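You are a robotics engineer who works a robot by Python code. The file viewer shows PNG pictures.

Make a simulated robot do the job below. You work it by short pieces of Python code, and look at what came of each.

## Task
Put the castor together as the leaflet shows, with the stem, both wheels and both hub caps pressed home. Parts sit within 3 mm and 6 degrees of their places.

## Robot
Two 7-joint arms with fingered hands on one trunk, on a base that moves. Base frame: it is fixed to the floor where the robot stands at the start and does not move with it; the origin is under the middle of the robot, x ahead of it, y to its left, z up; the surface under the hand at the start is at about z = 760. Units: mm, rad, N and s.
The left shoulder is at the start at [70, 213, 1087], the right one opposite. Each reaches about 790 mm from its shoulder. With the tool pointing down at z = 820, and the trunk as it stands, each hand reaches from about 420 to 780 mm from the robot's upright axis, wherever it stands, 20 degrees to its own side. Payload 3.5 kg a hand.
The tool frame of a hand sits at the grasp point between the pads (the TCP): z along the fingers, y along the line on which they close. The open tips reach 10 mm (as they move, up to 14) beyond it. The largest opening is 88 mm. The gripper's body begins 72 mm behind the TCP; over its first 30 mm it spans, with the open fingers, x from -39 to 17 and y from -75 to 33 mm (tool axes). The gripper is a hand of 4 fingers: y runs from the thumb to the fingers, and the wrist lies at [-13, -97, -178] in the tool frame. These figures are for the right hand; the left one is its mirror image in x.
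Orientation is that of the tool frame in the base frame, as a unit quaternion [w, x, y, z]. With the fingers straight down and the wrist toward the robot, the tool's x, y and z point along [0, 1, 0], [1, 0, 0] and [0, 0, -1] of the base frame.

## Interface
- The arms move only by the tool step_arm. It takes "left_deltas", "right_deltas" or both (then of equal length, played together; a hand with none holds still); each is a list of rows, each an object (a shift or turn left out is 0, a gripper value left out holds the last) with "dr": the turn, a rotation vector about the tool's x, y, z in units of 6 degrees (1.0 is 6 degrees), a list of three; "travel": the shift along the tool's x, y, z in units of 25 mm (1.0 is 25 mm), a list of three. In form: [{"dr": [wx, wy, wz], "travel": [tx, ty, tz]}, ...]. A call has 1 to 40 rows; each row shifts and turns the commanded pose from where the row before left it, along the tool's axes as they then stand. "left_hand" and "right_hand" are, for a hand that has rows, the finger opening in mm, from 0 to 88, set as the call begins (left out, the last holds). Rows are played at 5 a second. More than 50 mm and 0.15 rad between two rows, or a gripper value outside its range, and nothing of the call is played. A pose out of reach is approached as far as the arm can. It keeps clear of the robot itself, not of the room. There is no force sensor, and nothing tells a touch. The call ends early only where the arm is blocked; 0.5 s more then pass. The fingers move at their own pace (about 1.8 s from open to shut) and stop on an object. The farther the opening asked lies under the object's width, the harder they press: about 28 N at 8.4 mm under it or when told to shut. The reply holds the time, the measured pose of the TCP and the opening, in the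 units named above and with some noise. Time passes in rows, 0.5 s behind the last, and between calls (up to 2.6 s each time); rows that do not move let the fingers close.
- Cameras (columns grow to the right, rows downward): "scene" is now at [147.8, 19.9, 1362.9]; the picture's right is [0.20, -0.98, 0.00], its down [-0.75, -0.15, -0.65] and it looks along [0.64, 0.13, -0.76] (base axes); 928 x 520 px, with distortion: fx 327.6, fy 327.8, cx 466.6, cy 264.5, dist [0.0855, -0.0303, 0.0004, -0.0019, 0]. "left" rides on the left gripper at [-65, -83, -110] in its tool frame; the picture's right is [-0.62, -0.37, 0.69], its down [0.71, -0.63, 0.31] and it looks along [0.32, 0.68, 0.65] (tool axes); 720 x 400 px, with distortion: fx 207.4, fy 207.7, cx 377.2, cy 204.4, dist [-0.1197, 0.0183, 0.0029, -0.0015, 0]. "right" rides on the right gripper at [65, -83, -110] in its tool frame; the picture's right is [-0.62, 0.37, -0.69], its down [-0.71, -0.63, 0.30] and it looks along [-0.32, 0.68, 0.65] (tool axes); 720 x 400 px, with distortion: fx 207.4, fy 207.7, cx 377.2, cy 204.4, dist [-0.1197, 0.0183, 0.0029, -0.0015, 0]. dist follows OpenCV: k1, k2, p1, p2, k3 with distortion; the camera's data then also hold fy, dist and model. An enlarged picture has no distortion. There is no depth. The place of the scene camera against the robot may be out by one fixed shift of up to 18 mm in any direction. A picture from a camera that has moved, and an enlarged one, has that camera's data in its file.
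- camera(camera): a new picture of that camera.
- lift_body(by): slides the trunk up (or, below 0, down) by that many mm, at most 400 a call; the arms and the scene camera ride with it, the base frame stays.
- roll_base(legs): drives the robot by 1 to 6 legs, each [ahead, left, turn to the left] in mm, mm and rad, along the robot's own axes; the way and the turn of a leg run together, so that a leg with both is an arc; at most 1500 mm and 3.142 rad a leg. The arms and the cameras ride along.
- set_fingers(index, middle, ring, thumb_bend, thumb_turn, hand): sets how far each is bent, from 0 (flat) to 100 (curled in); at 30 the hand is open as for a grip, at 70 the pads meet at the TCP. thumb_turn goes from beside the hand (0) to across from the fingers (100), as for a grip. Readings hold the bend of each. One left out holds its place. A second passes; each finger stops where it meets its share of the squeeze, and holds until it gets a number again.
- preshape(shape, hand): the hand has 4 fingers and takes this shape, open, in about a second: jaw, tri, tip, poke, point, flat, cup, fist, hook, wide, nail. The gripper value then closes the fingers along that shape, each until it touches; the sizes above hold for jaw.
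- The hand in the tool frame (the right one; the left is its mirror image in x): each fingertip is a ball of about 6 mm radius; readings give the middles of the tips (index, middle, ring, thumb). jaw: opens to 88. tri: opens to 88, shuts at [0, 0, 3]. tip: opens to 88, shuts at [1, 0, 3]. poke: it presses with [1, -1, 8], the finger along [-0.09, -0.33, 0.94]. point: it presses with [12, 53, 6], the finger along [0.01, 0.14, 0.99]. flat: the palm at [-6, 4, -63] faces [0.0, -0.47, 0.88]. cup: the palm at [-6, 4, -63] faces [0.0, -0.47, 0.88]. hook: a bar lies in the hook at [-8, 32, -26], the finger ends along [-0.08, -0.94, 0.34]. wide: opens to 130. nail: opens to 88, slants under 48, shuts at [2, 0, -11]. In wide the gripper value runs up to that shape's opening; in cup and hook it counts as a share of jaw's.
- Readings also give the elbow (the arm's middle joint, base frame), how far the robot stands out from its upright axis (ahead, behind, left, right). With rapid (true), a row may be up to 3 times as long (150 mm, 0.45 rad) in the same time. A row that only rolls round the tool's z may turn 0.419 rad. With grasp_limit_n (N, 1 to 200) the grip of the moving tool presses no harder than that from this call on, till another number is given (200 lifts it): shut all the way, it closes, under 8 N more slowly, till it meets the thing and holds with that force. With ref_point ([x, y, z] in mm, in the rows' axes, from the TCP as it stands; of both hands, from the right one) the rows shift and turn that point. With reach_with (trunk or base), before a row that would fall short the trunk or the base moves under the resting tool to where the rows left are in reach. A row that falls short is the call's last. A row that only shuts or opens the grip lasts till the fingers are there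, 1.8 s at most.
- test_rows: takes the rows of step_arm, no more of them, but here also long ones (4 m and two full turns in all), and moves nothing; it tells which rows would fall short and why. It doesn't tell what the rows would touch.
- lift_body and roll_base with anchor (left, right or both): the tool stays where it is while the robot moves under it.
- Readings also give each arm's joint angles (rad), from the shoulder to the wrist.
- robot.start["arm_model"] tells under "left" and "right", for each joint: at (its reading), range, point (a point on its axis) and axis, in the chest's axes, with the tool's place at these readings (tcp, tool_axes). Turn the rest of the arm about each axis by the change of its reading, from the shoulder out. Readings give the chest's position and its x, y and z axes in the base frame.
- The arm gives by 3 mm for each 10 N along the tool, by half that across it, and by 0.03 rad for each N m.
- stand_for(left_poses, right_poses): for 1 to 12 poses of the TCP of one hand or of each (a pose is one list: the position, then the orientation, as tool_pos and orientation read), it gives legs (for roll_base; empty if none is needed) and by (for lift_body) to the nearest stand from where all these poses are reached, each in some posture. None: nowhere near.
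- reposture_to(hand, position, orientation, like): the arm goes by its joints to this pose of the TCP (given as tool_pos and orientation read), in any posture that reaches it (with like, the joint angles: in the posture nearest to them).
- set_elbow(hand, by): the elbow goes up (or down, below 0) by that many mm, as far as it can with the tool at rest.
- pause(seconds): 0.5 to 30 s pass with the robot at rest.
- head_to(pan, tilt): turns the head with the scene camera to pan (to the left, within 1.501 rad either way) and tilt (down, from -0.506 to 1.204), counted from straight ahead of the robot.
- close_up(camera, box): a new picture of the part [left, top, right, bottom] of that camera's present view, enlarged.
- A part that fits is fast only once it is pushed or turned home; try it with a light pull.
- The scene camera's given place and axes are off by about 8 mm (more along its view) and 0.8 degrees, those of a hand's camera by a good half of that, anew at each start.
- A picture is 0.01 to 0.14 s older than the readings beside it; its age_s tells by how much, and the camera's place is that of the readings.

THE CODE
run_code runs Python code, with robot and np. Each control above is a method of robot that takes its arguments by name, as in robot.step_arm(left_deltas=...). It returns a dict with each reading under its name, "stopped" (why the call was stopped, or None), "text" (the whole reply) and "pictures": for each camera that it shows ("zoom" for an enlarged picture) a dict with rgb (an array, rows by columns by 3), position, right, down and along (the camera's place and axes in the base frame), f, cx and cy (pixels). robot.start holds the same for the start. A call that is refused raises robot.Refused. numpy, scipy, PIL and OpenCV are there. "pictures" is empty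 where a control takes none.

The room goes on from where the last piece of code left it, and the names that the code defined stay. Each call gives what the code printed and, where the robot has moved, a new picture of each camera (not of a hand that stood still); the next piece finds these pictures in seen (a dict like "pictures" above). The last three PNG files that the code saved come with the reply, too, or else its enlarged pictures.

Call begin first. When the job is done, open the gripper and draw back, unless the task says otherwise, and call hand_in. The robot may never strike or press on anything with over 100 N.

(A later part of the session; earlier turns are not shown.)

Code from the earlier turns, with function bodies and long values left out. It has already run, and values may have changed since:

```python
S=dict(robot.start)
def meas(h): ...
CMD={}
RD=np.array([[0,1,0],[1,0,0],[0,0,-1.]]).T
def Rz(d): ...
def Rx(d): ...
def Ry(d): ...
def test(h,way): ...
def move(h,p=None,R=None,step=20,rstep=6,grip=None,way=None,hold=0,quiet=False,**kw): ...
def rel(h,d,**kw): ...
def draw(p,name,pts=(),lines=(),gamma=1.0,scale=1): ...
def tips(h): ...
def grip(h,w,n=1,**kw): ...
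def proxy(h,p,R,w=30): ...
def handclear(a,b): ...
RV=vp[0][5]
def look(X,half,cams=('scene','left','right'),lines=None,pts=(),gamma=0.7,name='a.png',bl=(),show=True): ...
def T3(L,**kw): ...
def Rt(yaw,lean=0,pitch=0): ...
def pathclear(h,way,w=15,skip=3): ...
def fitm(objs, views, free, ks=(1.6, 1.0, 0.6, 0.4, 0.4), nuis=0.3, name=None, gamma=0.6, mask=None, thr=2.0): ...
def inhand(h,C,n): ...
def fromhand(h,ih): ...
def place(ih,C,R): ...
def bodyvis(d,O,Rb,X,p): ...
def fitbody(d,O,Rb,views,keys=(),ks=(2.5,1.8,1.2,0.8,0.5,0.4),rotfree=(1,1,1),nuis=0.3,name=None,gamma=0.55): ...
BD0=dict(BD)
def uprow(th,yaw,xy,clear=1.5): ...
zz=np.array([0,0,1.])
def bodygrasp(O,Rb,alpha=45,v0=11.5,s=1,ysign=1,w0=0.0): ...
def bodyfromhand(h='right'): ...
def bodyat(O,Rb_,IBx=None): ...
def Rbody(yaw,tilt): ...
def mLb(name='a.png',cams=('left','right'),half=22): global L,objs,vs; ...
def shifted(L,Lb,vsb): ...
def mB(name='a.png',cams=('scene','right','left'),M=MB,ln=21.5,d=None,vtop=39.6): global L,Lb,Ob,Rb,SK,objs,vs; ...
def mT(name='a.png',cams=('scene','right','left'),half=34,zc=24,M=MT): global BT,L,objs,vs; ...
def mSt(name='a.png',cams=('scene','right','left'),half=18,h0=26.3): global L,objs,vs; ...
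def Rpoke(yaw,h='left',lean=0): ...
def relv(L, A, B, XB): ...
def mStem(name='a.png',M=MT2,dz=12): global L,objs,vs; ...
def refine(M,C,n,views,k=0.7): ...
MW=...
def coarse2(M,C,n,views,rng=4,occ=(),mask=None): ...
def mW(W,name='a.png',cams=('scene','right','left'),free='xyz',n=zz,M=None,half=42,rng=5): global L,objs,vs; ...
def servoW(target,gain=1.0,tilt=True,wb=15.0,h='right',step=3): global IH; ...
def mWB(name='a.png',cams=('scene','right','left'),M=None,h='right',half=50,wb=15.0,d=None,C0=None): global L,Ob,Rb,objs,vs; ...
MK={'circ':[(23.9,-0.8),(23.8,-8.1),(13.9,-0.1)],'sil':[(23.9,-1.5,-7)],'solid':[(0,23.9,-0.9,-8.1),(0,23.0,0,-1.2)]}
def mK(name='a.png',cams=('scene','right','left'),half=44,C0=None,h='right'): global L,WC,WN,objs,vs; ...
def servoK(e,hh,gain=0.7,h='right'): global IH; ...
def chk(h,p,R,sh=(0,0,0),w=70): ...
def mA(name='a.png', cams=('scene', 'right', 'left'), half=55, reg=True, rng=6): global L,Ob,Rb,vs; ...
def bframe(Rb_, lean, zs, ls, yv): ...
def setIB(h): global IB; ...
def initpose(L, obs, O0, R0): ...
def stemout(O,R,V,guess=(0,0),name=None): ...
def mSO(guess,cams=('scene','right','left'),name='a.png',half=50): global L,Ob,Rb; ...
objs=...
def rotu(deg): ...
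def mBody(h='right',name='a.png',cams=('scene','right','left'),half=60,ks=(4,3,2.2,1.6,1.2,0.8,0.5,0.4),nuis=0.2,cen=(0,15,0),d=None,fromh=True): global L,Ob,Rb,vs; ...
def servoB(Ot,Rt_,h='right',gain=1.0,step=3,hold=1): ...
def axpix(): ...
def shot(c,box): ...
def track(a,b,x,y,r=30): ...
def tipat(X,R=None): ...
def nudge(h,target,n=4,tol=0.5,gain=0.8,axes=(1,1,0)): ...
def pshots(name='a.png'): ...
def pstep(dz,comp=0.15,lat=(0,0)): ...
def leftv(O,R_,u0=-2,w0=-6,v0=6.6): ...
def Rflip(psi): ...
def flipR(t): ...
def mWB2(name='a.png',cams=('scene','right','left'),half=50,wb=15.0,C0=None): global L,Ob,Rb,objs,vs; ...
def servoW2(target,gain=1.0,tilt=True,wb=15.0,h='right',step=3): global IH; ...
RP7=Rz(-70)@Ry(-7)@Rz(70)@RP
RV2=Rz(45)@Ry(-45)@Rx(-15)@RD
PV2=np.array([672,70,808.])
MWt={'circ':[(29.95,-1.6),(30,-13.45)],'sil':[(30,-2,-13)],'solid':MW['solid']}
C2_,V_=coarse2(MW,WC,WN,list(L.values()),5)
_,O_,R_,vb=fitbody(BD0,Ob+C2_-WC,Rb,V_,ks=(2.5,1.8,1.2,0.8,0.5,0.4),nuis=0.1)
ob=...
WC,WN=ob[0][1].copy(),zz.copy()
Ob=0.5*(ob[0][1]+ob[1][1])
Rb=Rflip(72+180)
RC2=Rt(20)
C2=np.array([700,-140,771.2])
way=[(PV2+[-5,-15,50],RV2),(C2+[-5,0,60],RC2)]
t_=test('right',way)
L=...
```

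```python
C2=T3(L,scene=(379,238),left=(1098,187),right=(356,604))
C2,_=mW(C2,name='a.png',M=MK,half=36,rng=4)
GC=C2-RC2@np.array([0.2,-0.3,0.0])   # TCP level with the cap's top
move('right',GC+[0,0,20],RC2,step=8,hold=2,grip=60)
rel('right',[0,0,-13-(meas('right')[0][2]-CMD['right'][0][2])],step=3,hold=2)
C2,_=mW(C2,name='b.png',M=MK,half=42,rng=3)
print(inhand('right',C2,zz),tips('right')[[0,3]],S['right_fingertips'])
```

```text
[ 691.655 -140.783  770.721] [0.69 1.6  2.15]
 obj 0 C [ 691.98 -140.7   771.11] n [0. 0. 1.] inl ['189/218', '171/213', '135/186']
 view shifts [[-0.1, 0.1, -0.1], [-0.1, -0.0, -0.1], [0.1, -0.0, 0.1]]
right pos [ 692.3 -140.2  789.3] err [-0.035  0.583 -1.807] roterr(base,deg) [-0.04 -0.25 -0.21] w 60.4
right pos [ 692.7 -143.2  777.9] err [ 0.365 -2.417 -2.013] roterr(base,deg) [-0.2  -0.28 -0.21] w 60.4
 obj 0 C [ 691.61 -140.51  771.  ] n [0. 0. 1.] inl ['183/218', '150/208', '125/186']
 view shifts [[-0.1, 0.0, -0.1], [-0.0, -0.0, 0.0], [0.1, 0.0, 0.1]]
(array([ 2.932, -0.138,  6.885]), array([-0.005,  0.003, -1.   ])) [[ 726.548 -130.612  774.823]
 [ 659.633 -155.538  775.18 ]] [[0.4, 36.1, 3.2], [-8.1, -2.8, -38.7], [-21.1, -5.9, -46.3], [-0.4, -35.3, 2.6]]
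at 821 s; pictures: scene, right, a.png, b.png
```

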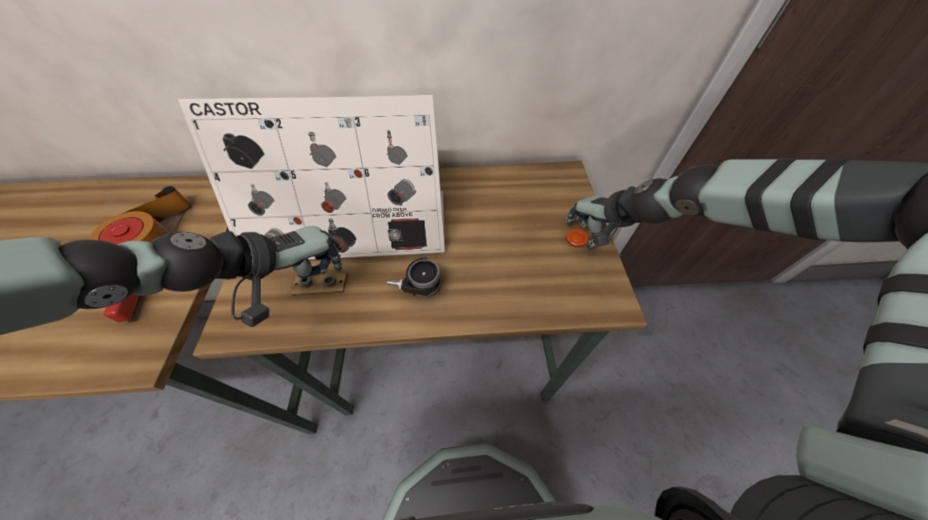

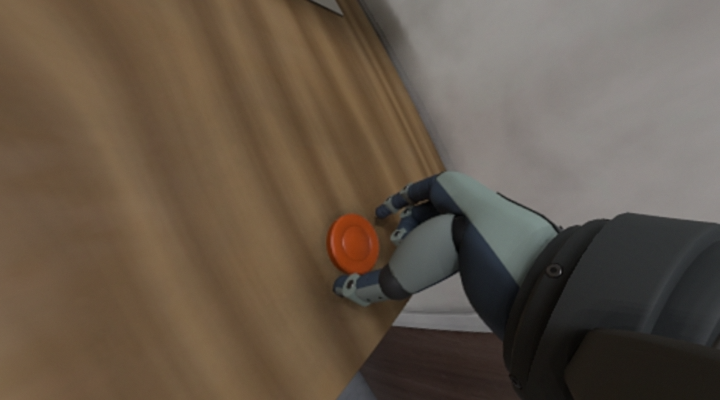

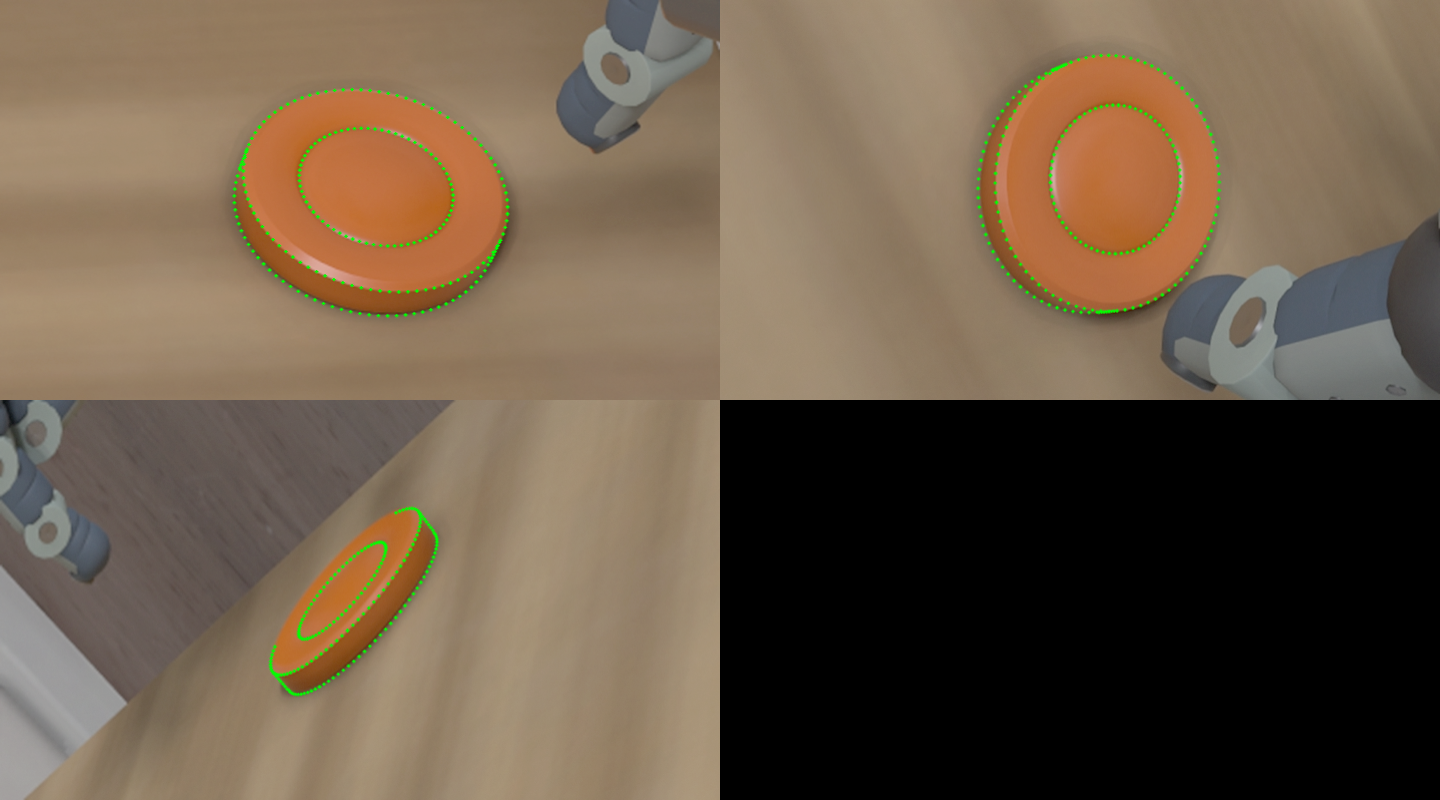

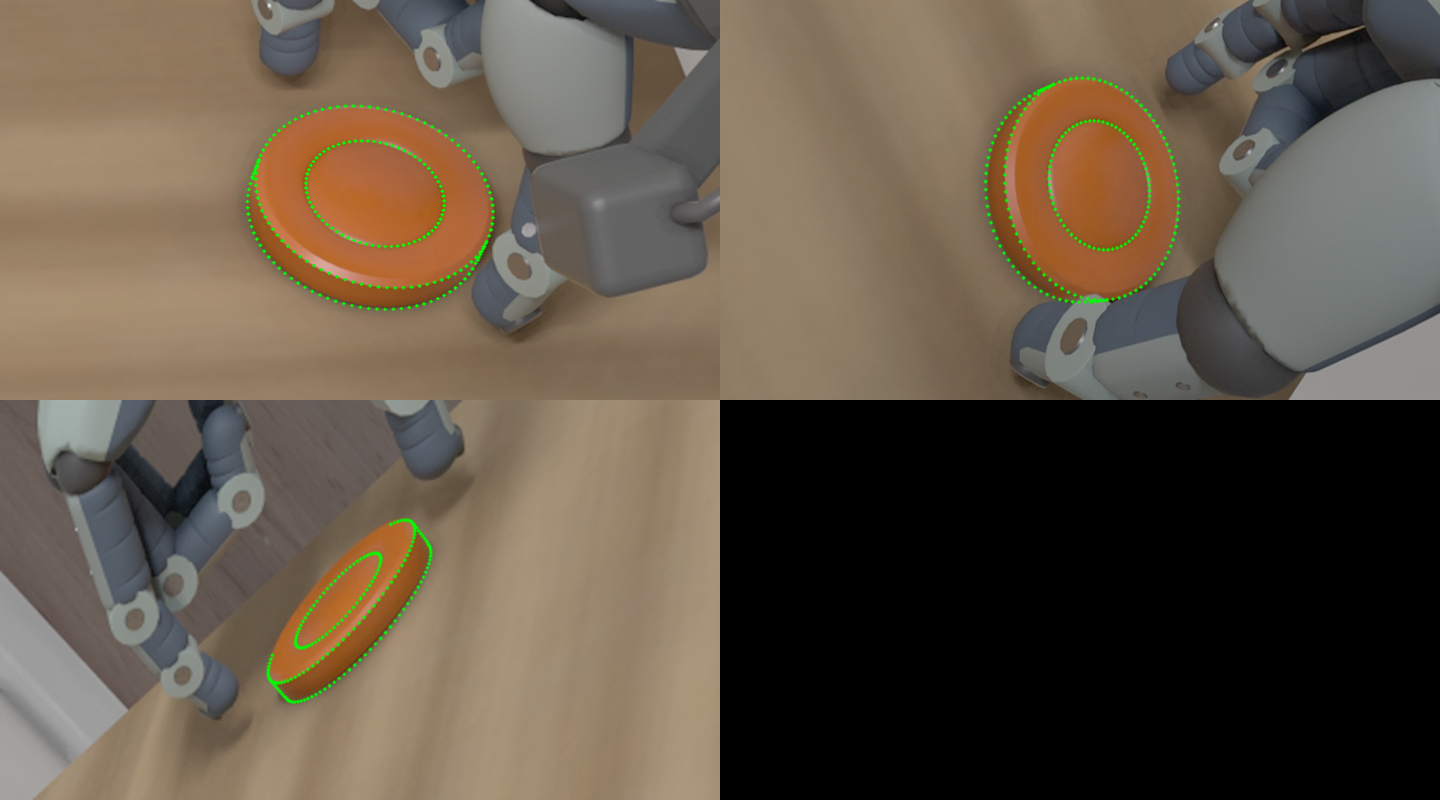

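```python
rel('right',RC2@np.array([2.2,0,3.0]),step=2,hold=2,grip=56)
print(inhand('right',C2,zz))
ih=inhand('right',C2,zz)[0]
rel('right',RC2@np.array([0.6*(ih[0]-0.2),0.6*(ih[1]+0.3),ih[2]-0.6]),step=1.5,hold=2)
C2,_=mW(C2,name='b.png',M=MK,half=38,rng=3)
print(inhand('right',C2,zz),tips('right')[[0,3]],S['right_fingertips'])
```

```text
right pos [ 691.4 -139.3  776.4] err [-0.183 -0.585 -0.513] roterr(base,deg) [-0.04 -0.25 -0.21] w 56.0
(array([-1.2  , -0.233,  5.401]), array([-0.002,  0.004, -1.   ]))
right pos [ 691.9 -139.1  770.5] err [-0.008  0.391 -1.612] roterr(base,deg) [-0.13 -0.19 -0.21] w 56.2
 obj 0 C [ 692.18 -140.97  770.98] n [0. 0. 1.] inl ['177/216', '140/188', '125/187']
 view shifts [[-0.0, 0.1, -0.1], [-0.1, -0.1, 0.0], [0.1, 0.0, 0.1]]
(array([-1.86 , -0.371, -0.476]), array([-0.003,  0.002, -1.   ])) [[ 723.67  -127.251  768.077]
 [ 658.906 -150.767  768.519]] [[0.4, 33.9, 2.5], [-7.1, -3.0, -39.2], [-21.1, -5.9, -46.3], [0.2, -35.0, 1.9]]
at 823 s; pictures: scene, right, b.png
```

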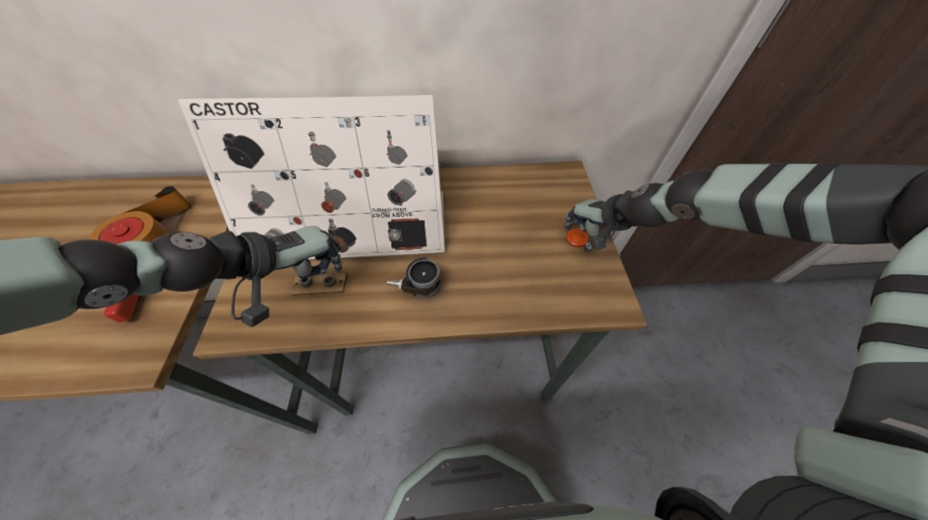

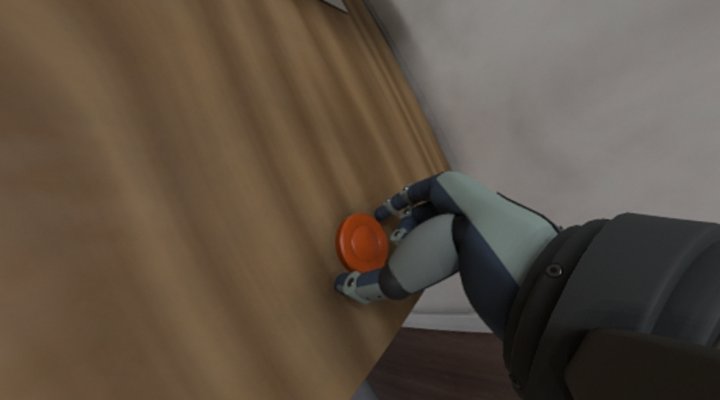

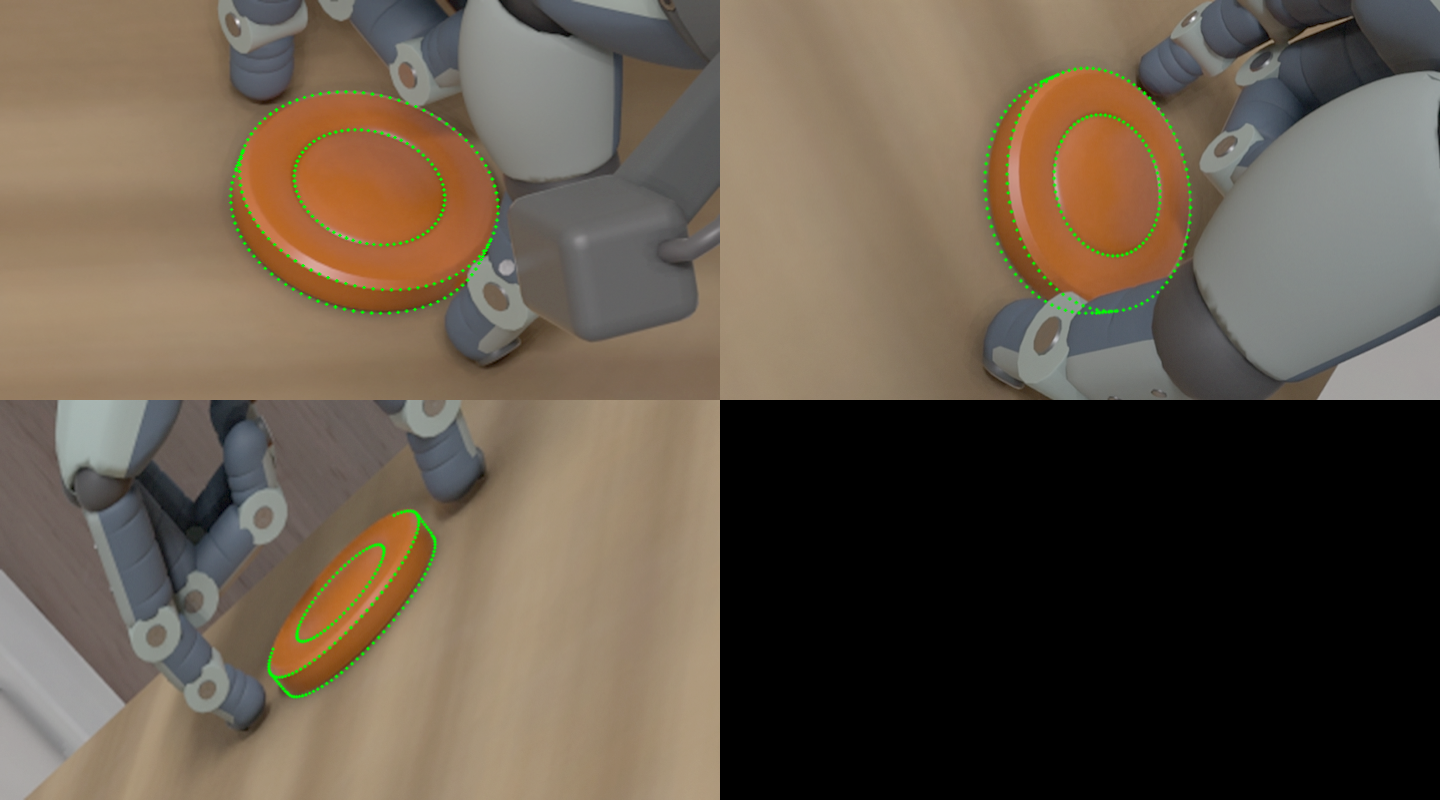

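```python
rel('right',RC2@np.array([-0.8,0,0]),step=1,hold=1)
grip('right',0,1,grasp_limit_n=3.5);grip('right',0,3,grasp_limit_n=3.5)
C2,_=mW(C2,name='a.png',M=MK,half=38,rng=3)
IH=inhand('right',C2,zz);print(IH)
rel('right',[0,0,16],step=4,hold=2)
C_,n_=fromhand('right',IH)
C_,n_=mW(C_,name='b.png',n=n_,M=MK,half=38,free='xyzt',rng=3);IH=inhand('right',C_,n_);print(IH,S['right_gripper_width'])
```

```text
right pos [ 692.  -139.4  771.7] err [-0.181  0.843 -0.412] roterr(base,deg) [-0.04 -0.25 -0.21] w 56.2
right w 44.3 [[-0.4, 27.1, 4.1], [-7.2, -3.3, -41.9], [-21.2, -6.1, -47.9], [0.2, -28.9, 3.4]] [50.0, 95.0, 96.0, 49.0, 100.0]
right w 43.6 [[0.6, 27.1, 2.4], [-7.0, -3.5, -45.1], [-20.5, -5.4, -50.5], [0.2, -28.9, 3.4]] [51.0, 97.0, 99.0, 49.0, 100.0]
 obj 0 C [ 690.56 -141.02  771.45] n [-0.  0.  1.] inl ['149/195', '133/183', '130/186']
 view shifts [[-0.0, 0.0, -0.0], [-0.0, -0.0, -0.1], [0.0, -0.0, 0.1]]
(array([-0.997, -2.003,  0.743]), array([-0.005,  0.003, -1.   ]))
right pos [ 691.6 -141.7  785.8] err [-0.581 -1.457 -2.312] roterr(base,deg) [-0.04 -0.25 -0.21] w 43.5
 obj 0 C [ 690.58 -142.58  786.73] n [-0.025 -0.003  1.   ] inl ['130/194', '128/181', '104/171']
 view shifts [[0.1, 0.0, 0.0], [-0.1, -0.0, -0.1], [0.1, 0.0, 0.0]]
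(array([-0.486, -1.25 , -0.931]), array([ 0.003, -0.02 , -1.   ])) 43.5
at 827 s; pictures: scene, right, a.png, b.png
```

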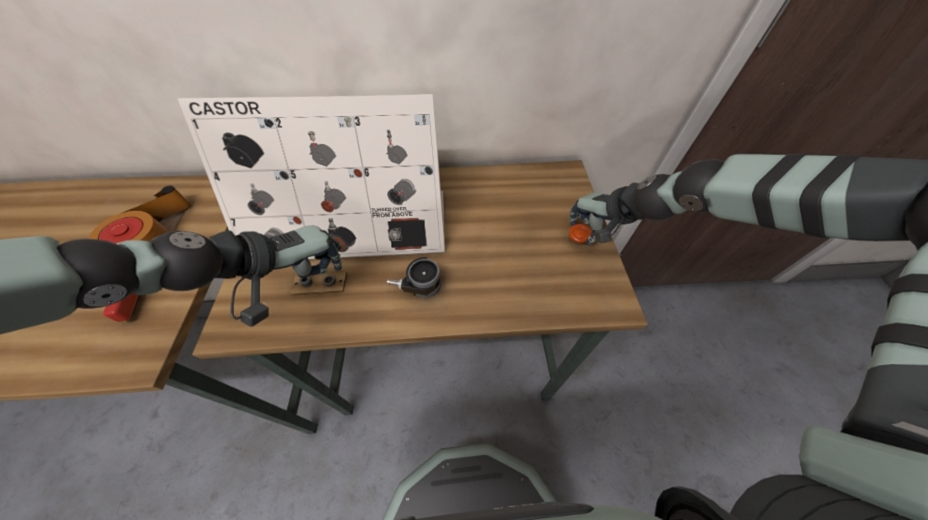

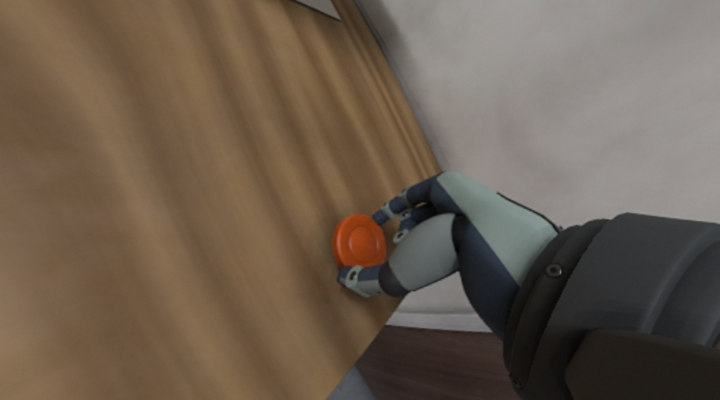

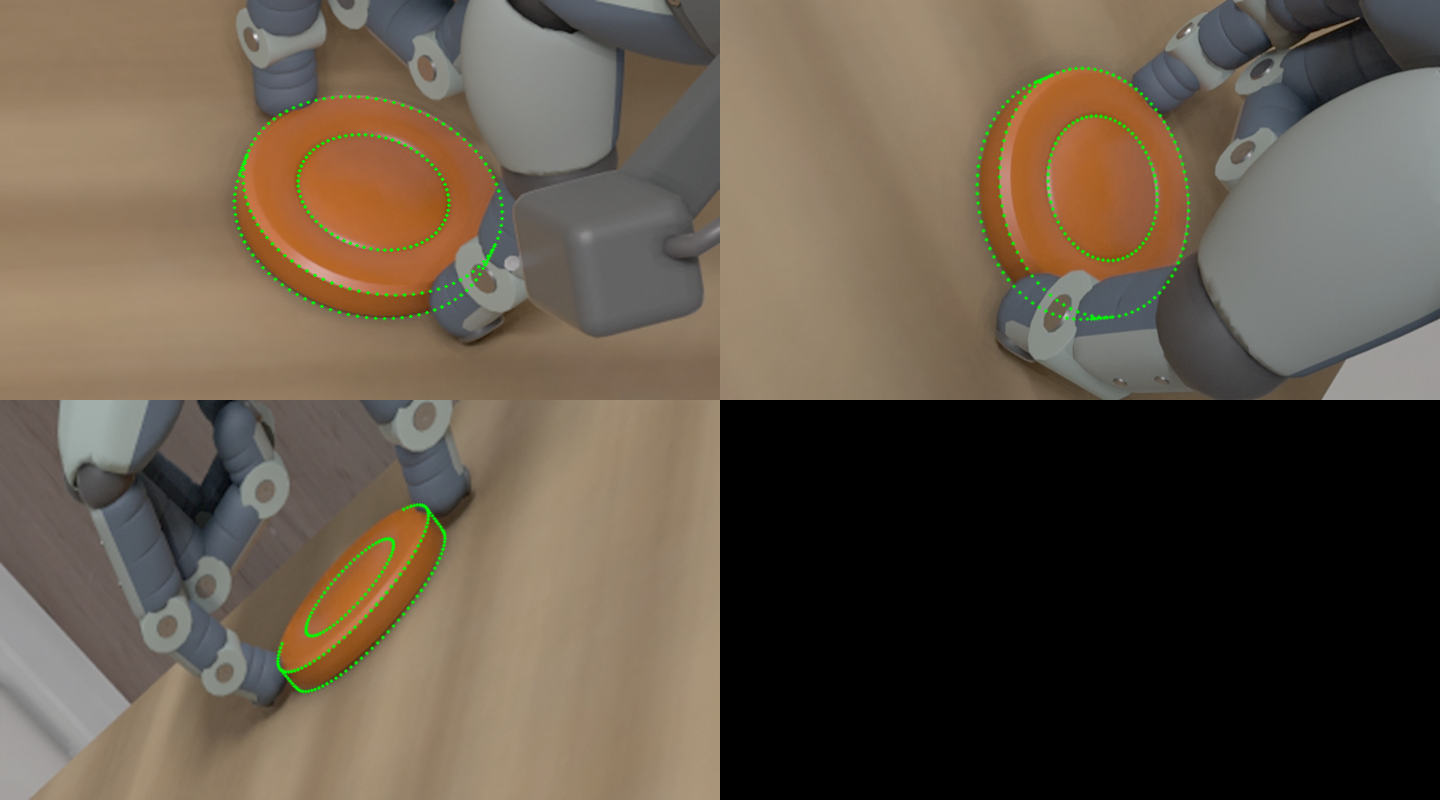

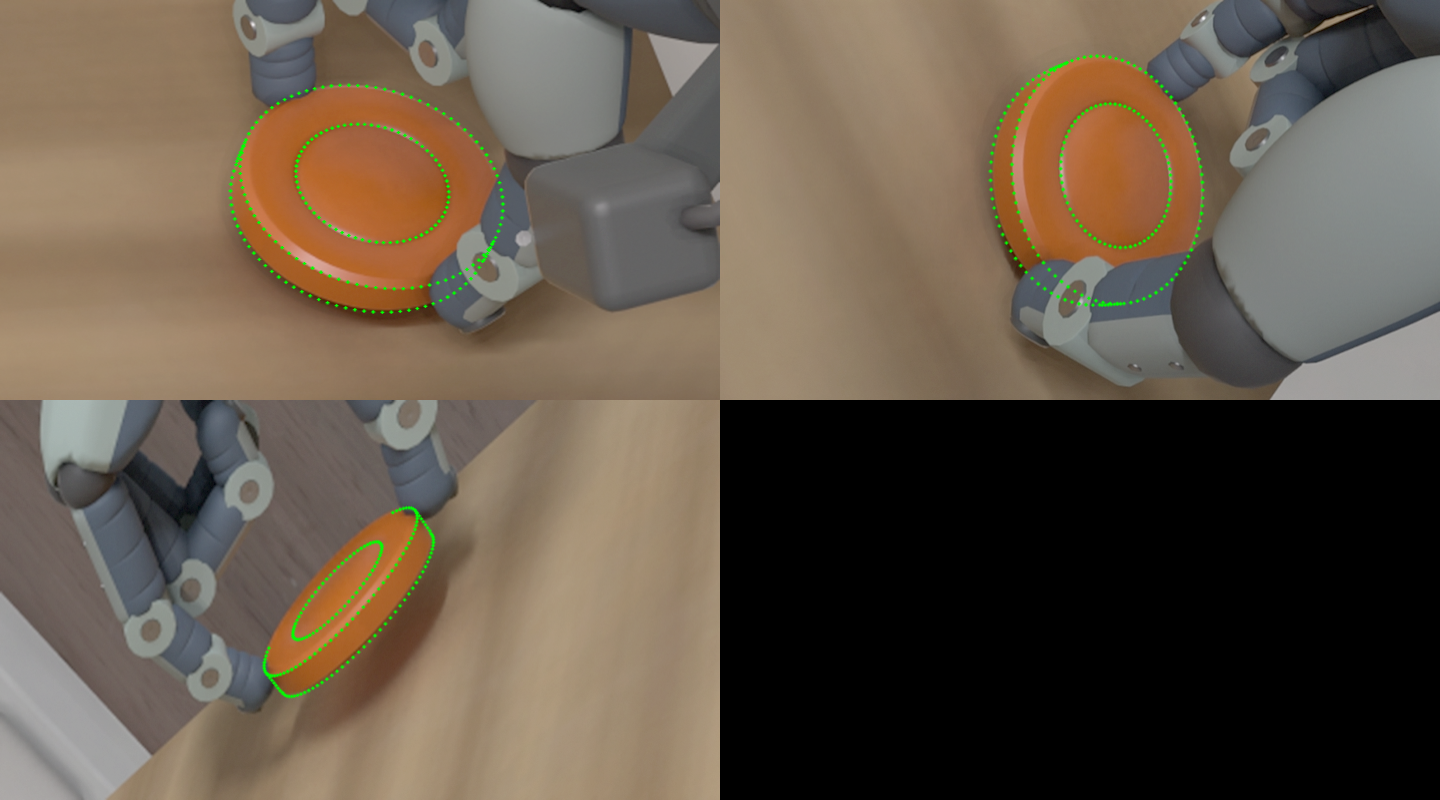

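```python
RK=Rt(58)
WC=np.array([604.7,198.4,818.0]);WN=zz.copy()
pK=place(IH,WC+zz*(8.1+10),RK)
way=[(np.array([650,-30,788.]),Rt(35)),(np.array([612,80,790.]),RK),(pK+[5,-100,0],RK),(pK,RK)]
print(pathclear('right',way,45,0),handclear(proxy('right',pK,RK,45),proxy('left',*meas('left'),0)));t_=test('right',way);print(t_[:50])
if t_.startswith('every'):
    move('right',way=way[:3],step=10,rstep=3);print(S['right_gripper_width'])
    if S['right_gripper_width']>40:
        move('right',way=way[3:],step=8,hold=2)
        e=mK()
```

```text
[[16.0, 145.0], [16.0, 42.0], [18.0, 42.0], [63.0, 63.0]] 83.92651170334256
every row is in reach
right fingertips at the last
right pos [612.1 101.4 835.8] err [2.149 1.682 0.631] roterr(base,deg) [-0.17 -0.19 -0.27] w 42.0
42.0
right pos [606.7 199.6 833.8] err [ 1.749 -0.118 -1.369] roterr(base,deg) [-0.17 -0.19 -0.27] w 42.0
 obj 0 C [606.05 198.59 833.84] n [-0.003  0.011  1.   ] inl ['127/177', '143/183', '137/212']
 obj 1 C [604.8  199.03 818.2 ] n [0.003 0.009 1.   ] inl ['100/138', '98/143', '134/160']
 view shifts [[-0.1, 0.2, -0.2], [0.1, 0.1, 0.4], [0.0, -0.3, -0.2]]
cap underside - rim centre (lateral, height) [ 1.25 -0.6   7.54] tilt [-0.006  0.002 -0.   ]
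at 837 s; pictures: scene, right, a.png
```

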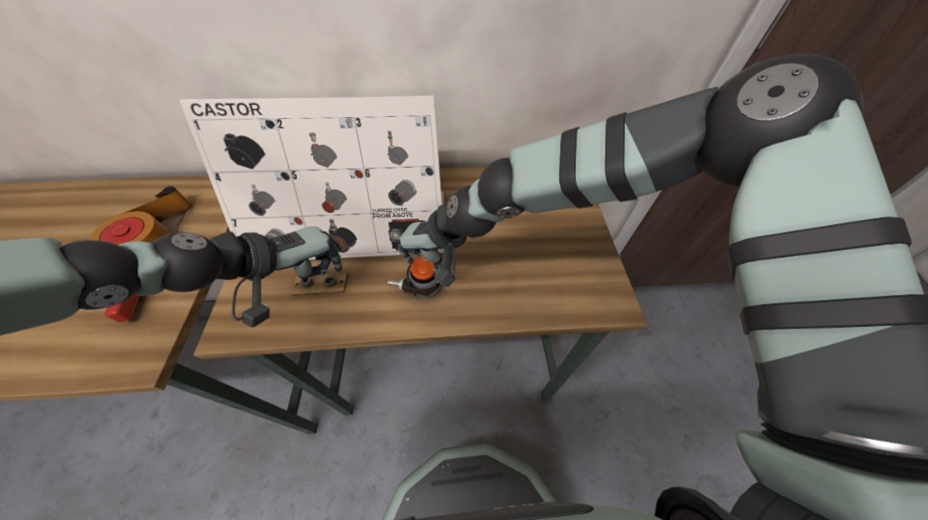

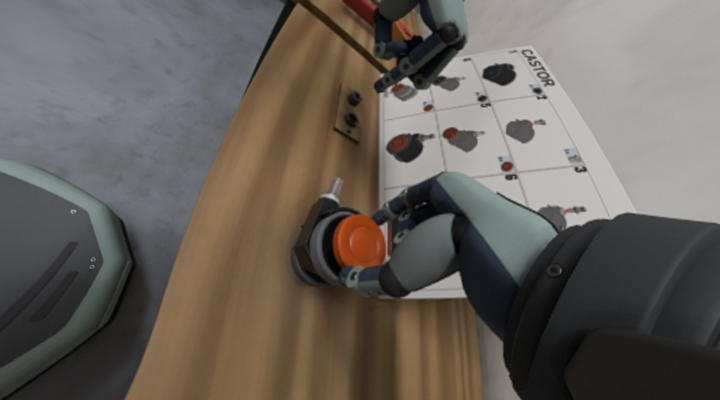

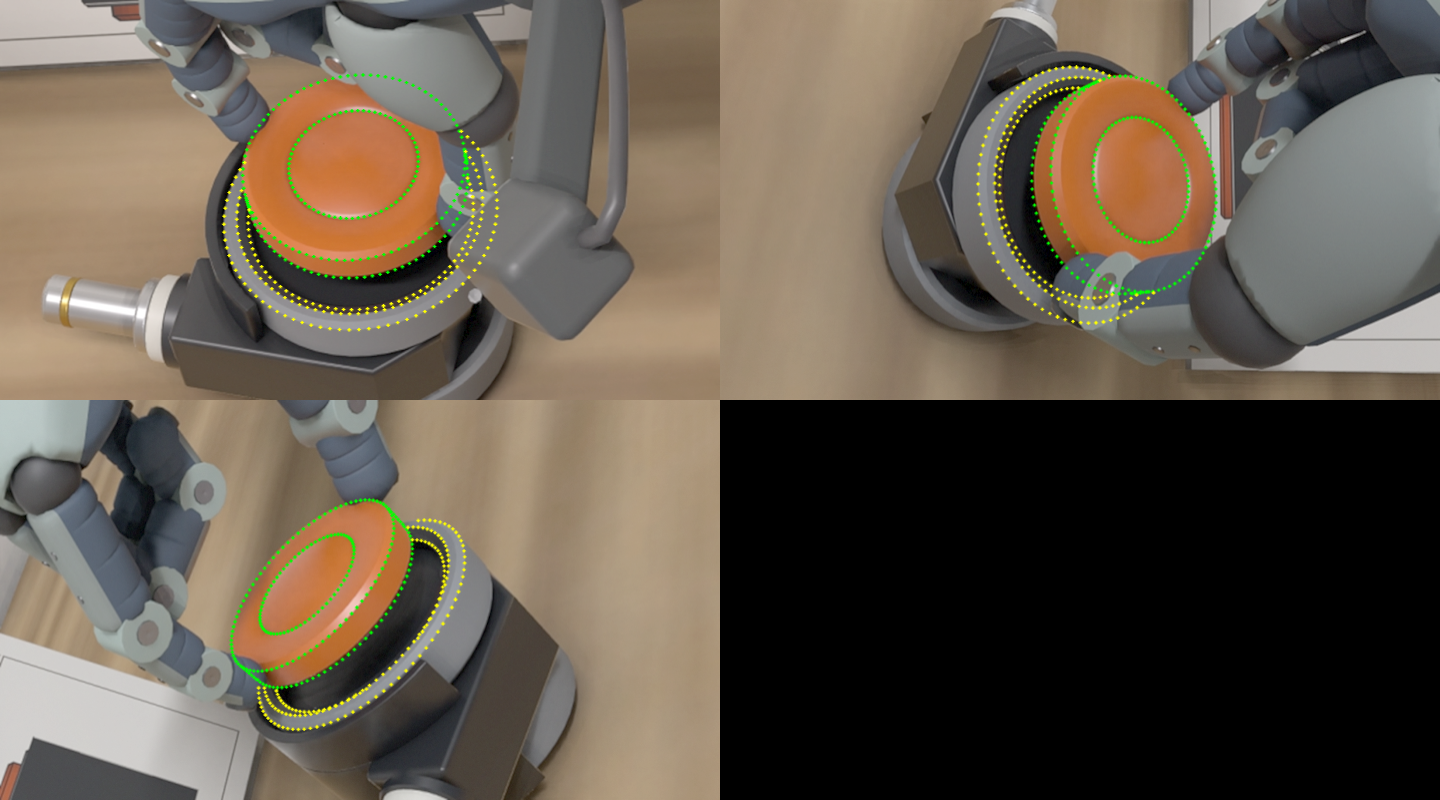

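```python
servoK(e,3.0,0.7);rel('right',[0,0,0],hold=1,quiet=True)
e=mK()
```

```text
right pos [605.9 200.7 829. ] err [ 1.838  0.601 -1.627] roterr(base,deg) [-0.17 -0.19 -0.27] w 42.0
 obj 0 C [605.22 197.33 829.35] n [-0.014  0.007  1.   ] inl ['136/177', '135/185', '143/212']
 obj 1 C [605.27 198.91 817.65] n [0.01  0.006 1.   ] inl ['105/149', '94/123', '122/150']
 view shifts [[-0.1, 0.0, -0.1], [-0.4, -0.1, 0.2], [0.4, 0.0, -0.1]]
cap underside - rim centre (lateral, height) [ 0.03 -1.66  3.59] tilt [-0.024  0.    -0.   ]
at 839 s; pictures: scene, right, a.png
```

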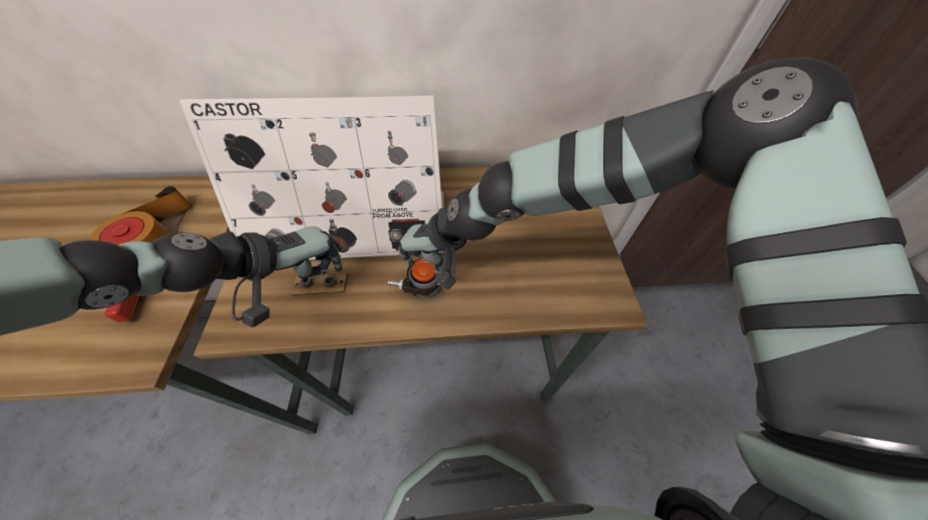

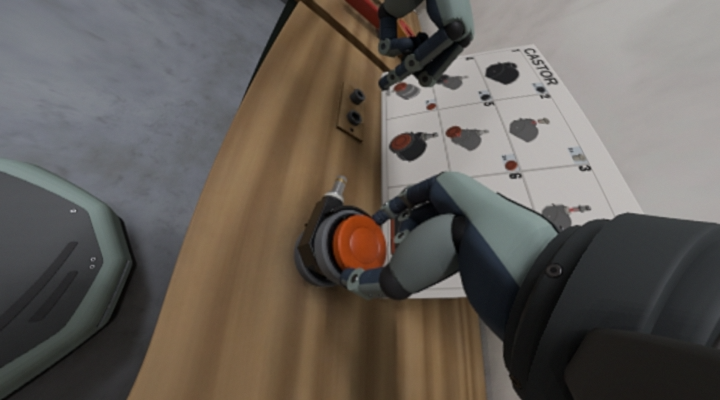

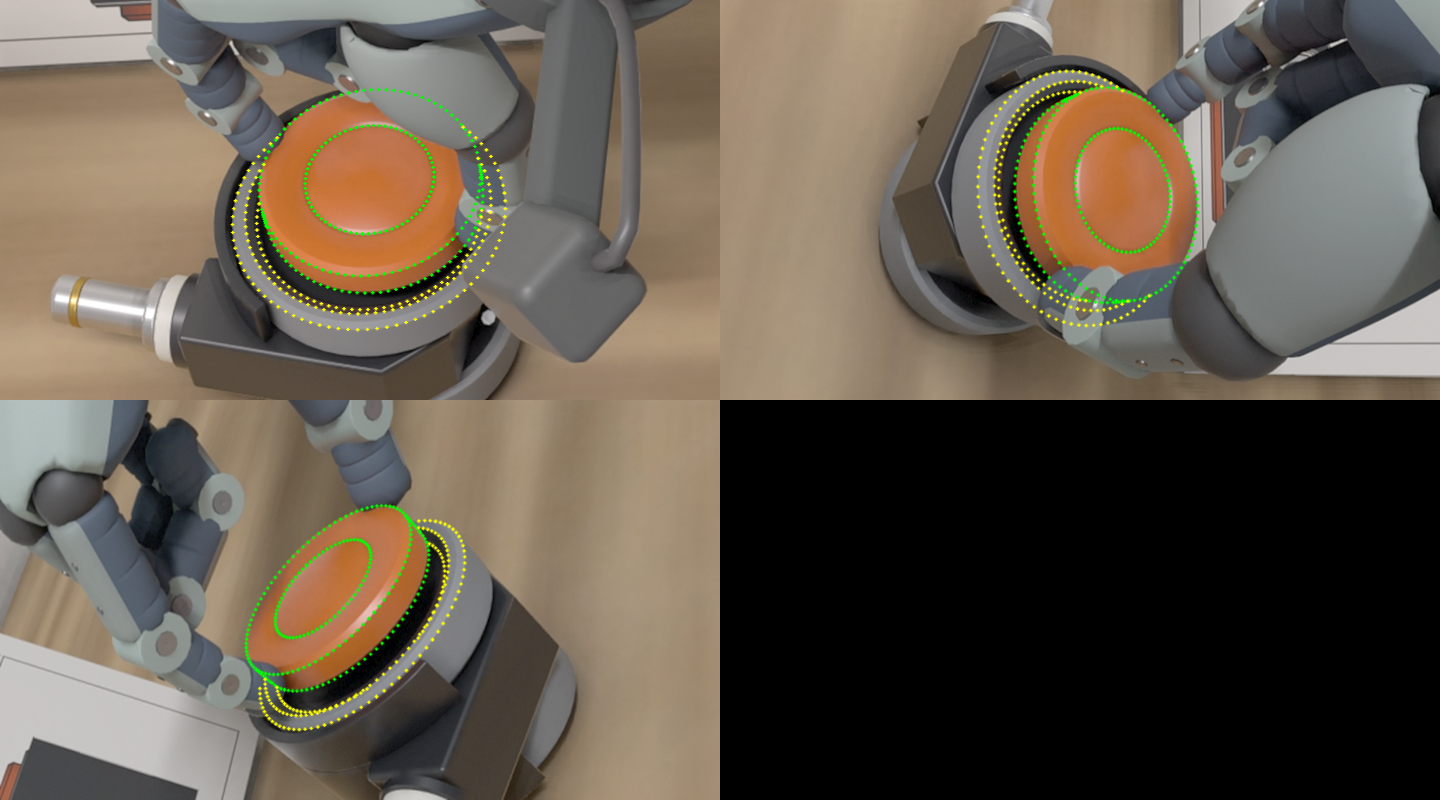

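```python
servoK(e,1.8,0.8);rel('right',[0,0,0],hold=1,quiet=True)
e=mK()
```

```text
right pos [604.7 201.5 827. ] err [ 0.682  0.082 -1.841] roterr(base,deg) [-0.17 -0.19 -0.27] w 42.5
 obj 0 C [605.19 199.73 827.09] n [-0.011  0.015  1.   ] inl ['123/175', '104/182', '150/210']
 obj 1 C [604.85 199.08 817.98] n [0.003 0.012 1.   ] inl ['103/146', '92/129', '118/144']
 view shifts [[-0.1, -0.1, -0.3], [0.0, 0.1, 0.5], [0.1, 0.0, -0.2]]
cap underside - rim centre (lateral, height) [0.42 0.51 1.01] tilt [-0.013  0.003 -0.   ]
at 840 s; pictures: scene, a.png
```

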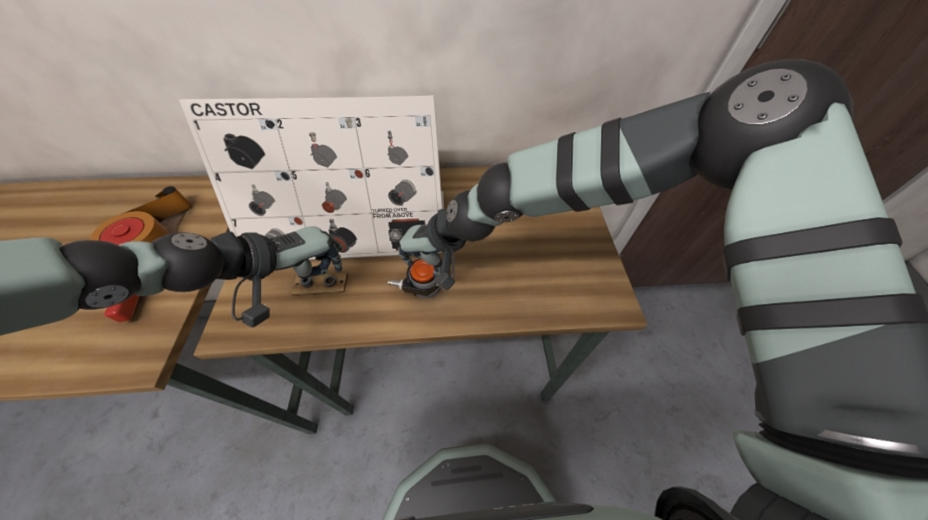

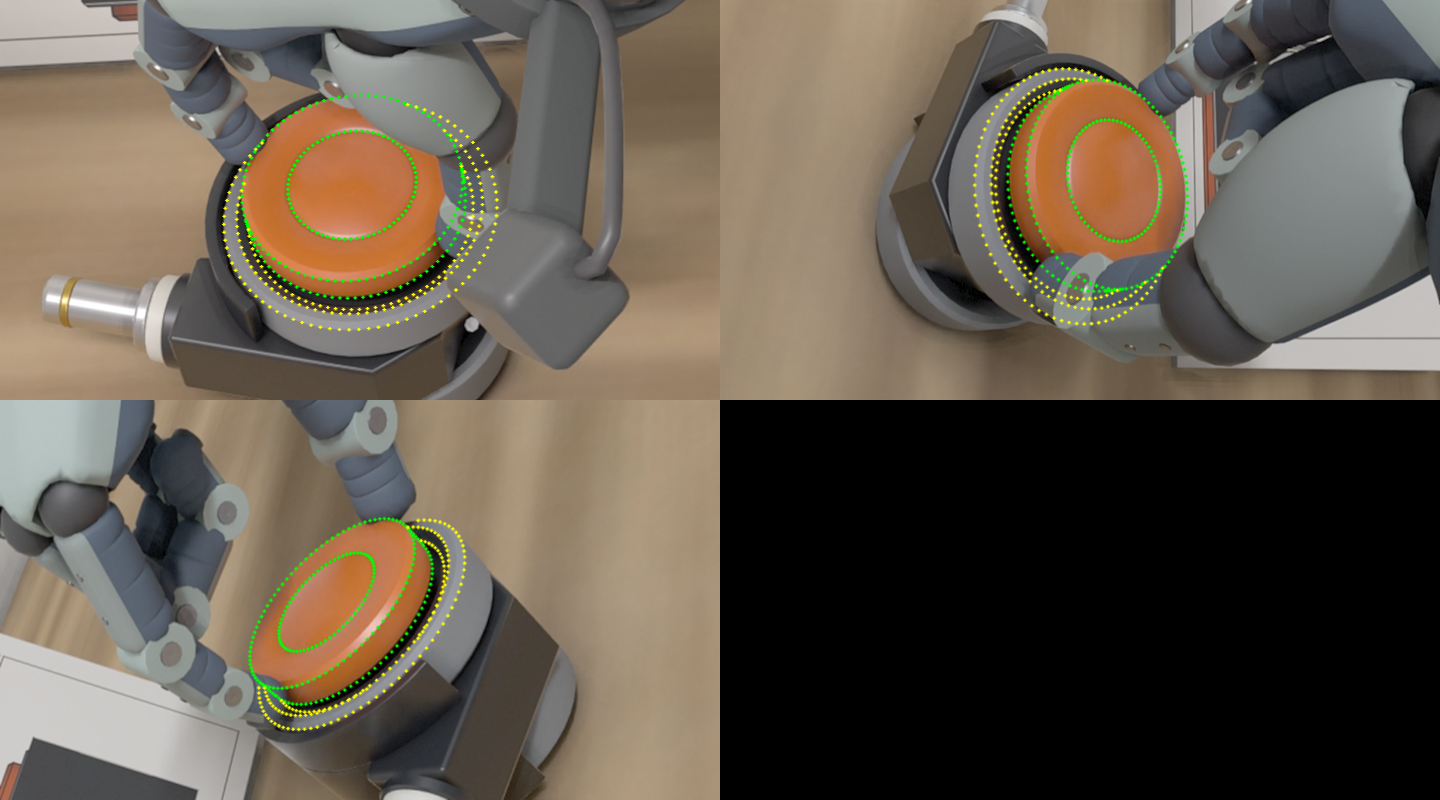

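```python
grip('right',51,2);grip('right',60,2)
rel('right',[0,0,35],step=6,hold=1)
e=mK(C0=(WC+2.8*WN,WN))
```

```text
right w 53.1 [[0.9, 30.6, 4.4], [-7.1, -2.9, -40.3], [-21.4, -7.0, -47.2], [-0.5, -31.9, 3.1]] [46.0, 93.0, 96.0, 46.0, 100.0]
right w 63.3 [[0.4, 35.7, 4.6], [-7.1, -2.9, -40.3], [-21.4, -7.0, -47.2], [0.0, -36.8, 3.4]] [42.0, 93.0, 95.0, 42.0, 99.0]
right pos [604.2 200.3 861.7] err [ 0.182 -1.118 -2.141] roterr(base,deg) [-0.17 -0.19 -0.27] w 63.3
 obj 0 C [604.52 198.9  820.94] n [-0.003  0.012  1.   ] inl ['146/173', '150/184', '122/179']
 obj 1 C [604.81 198.95 818.03] n [0.007 0.009 1.   ] inl ['169/205', '176/215', '151/172']
 view shifts [[-0.1, 0.3, -0.2], [-0.1, 0.3, -0.1], [0.2, -0.6, 0.3]]
cap underside - rim centre (lateral, height) [-0.23 -0.1  -5.2 ] tilt [-0.009  0.003 -0.   ]
at 844 s; pictures: scene, right, a.png
```

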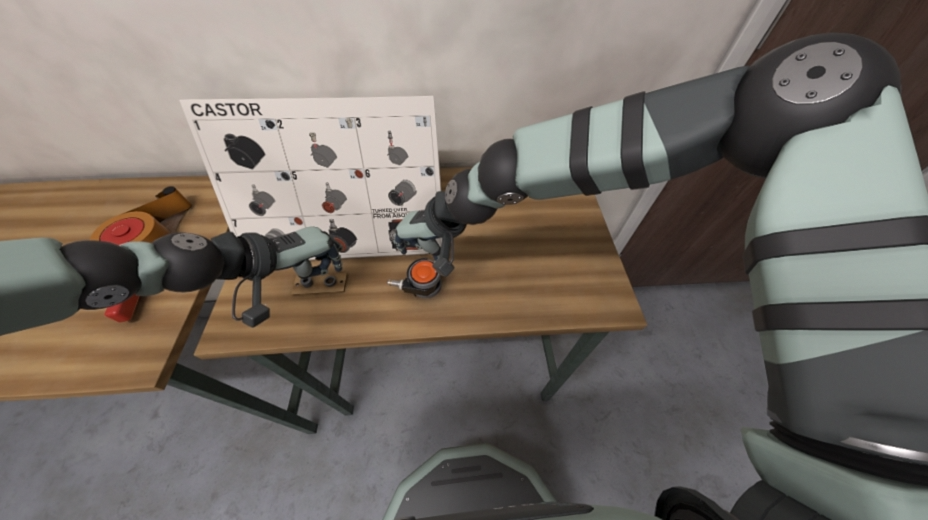

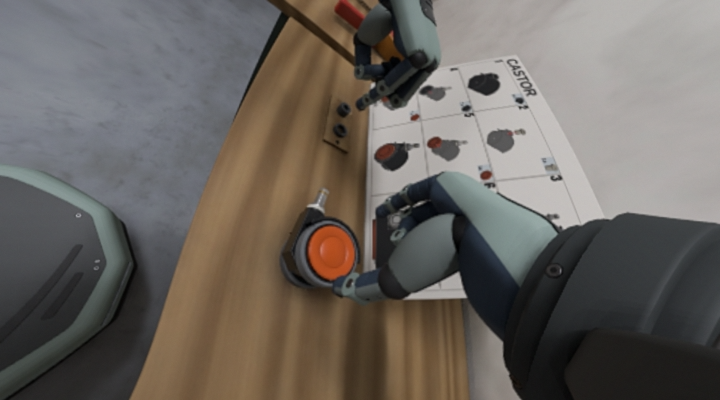

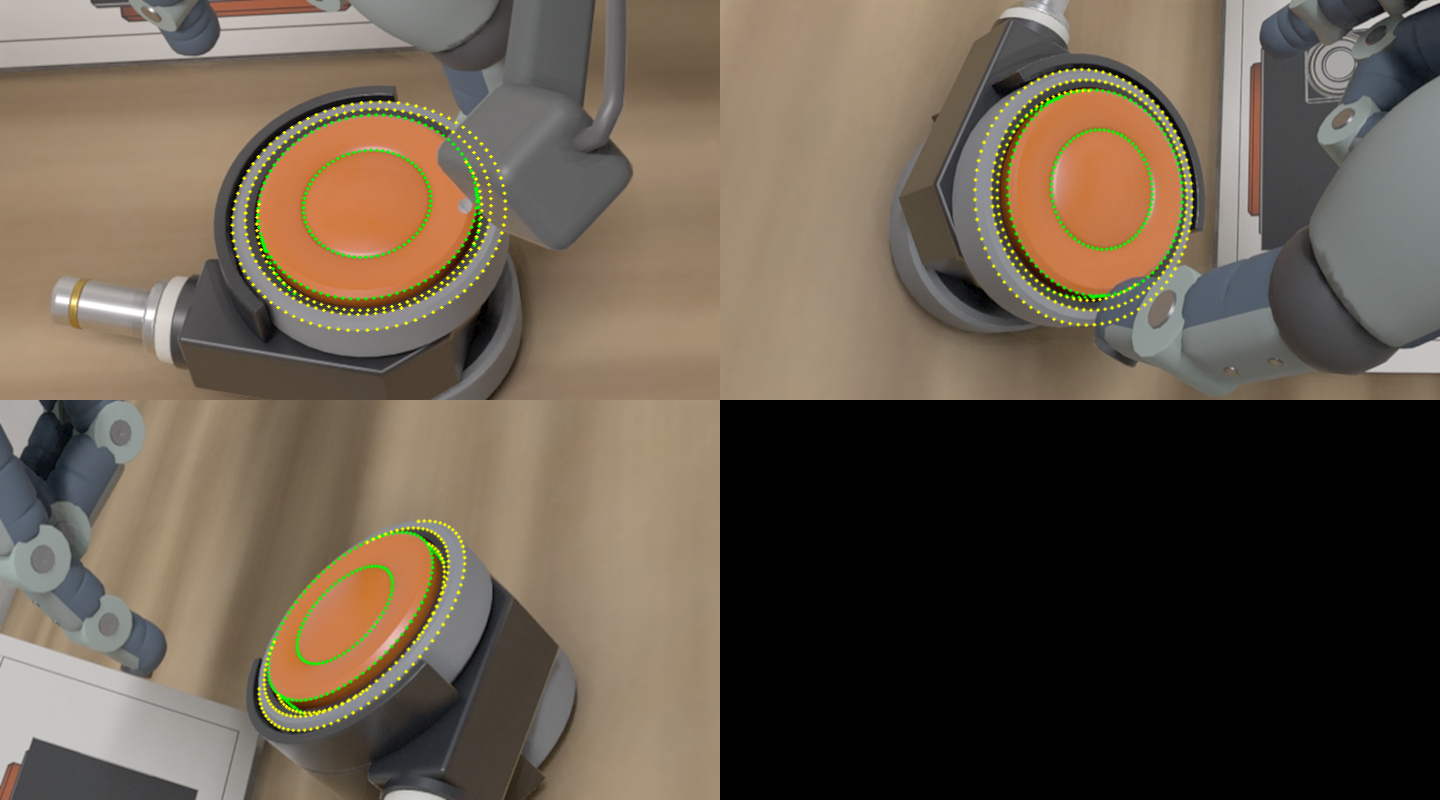

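```python
KT=objs[0][1].copy()
way=[(np.array([625,110,868.]),RK),(np.array([655,50,838.]),RV)]
t_=test('right',way);print(t_[:50])
if t_.startswith('every'): move('right',way=way,hold=1)
wl=[(tipat(KT+[0,45,45],RP7),RP7),(tipat(KT+[0,1,6+7],RP7),RP7)]
print(pathclear('left',wl,10,0));t_=test('left',wl);print(t_[:50])
if t_.startswith('every'):
    move('left',way=wl,hold=2,grasp_limit_n=200)
    L=look(KT+[0,0,4],32,pts=[KT])
```

```text
every row is in reach
right fingertips at the last
right pos [655.9  50.  837.4] err [ 0.9  0.  -0.6] roterr(base,deg) [-0.24 -0.13 -0.24] w 63.3
[[90.0, 100.0], [59.0, 82.0]]
every row is in reach
left fingertips at the last 
left pos [604.7 203.1 833.9] err [-0.018 -0.159 -1.733] roterr(base,deg) [ 0.2   0.09 -0.05] w 0.0
at 849 s; pictures: scene, right, left, a.png
```

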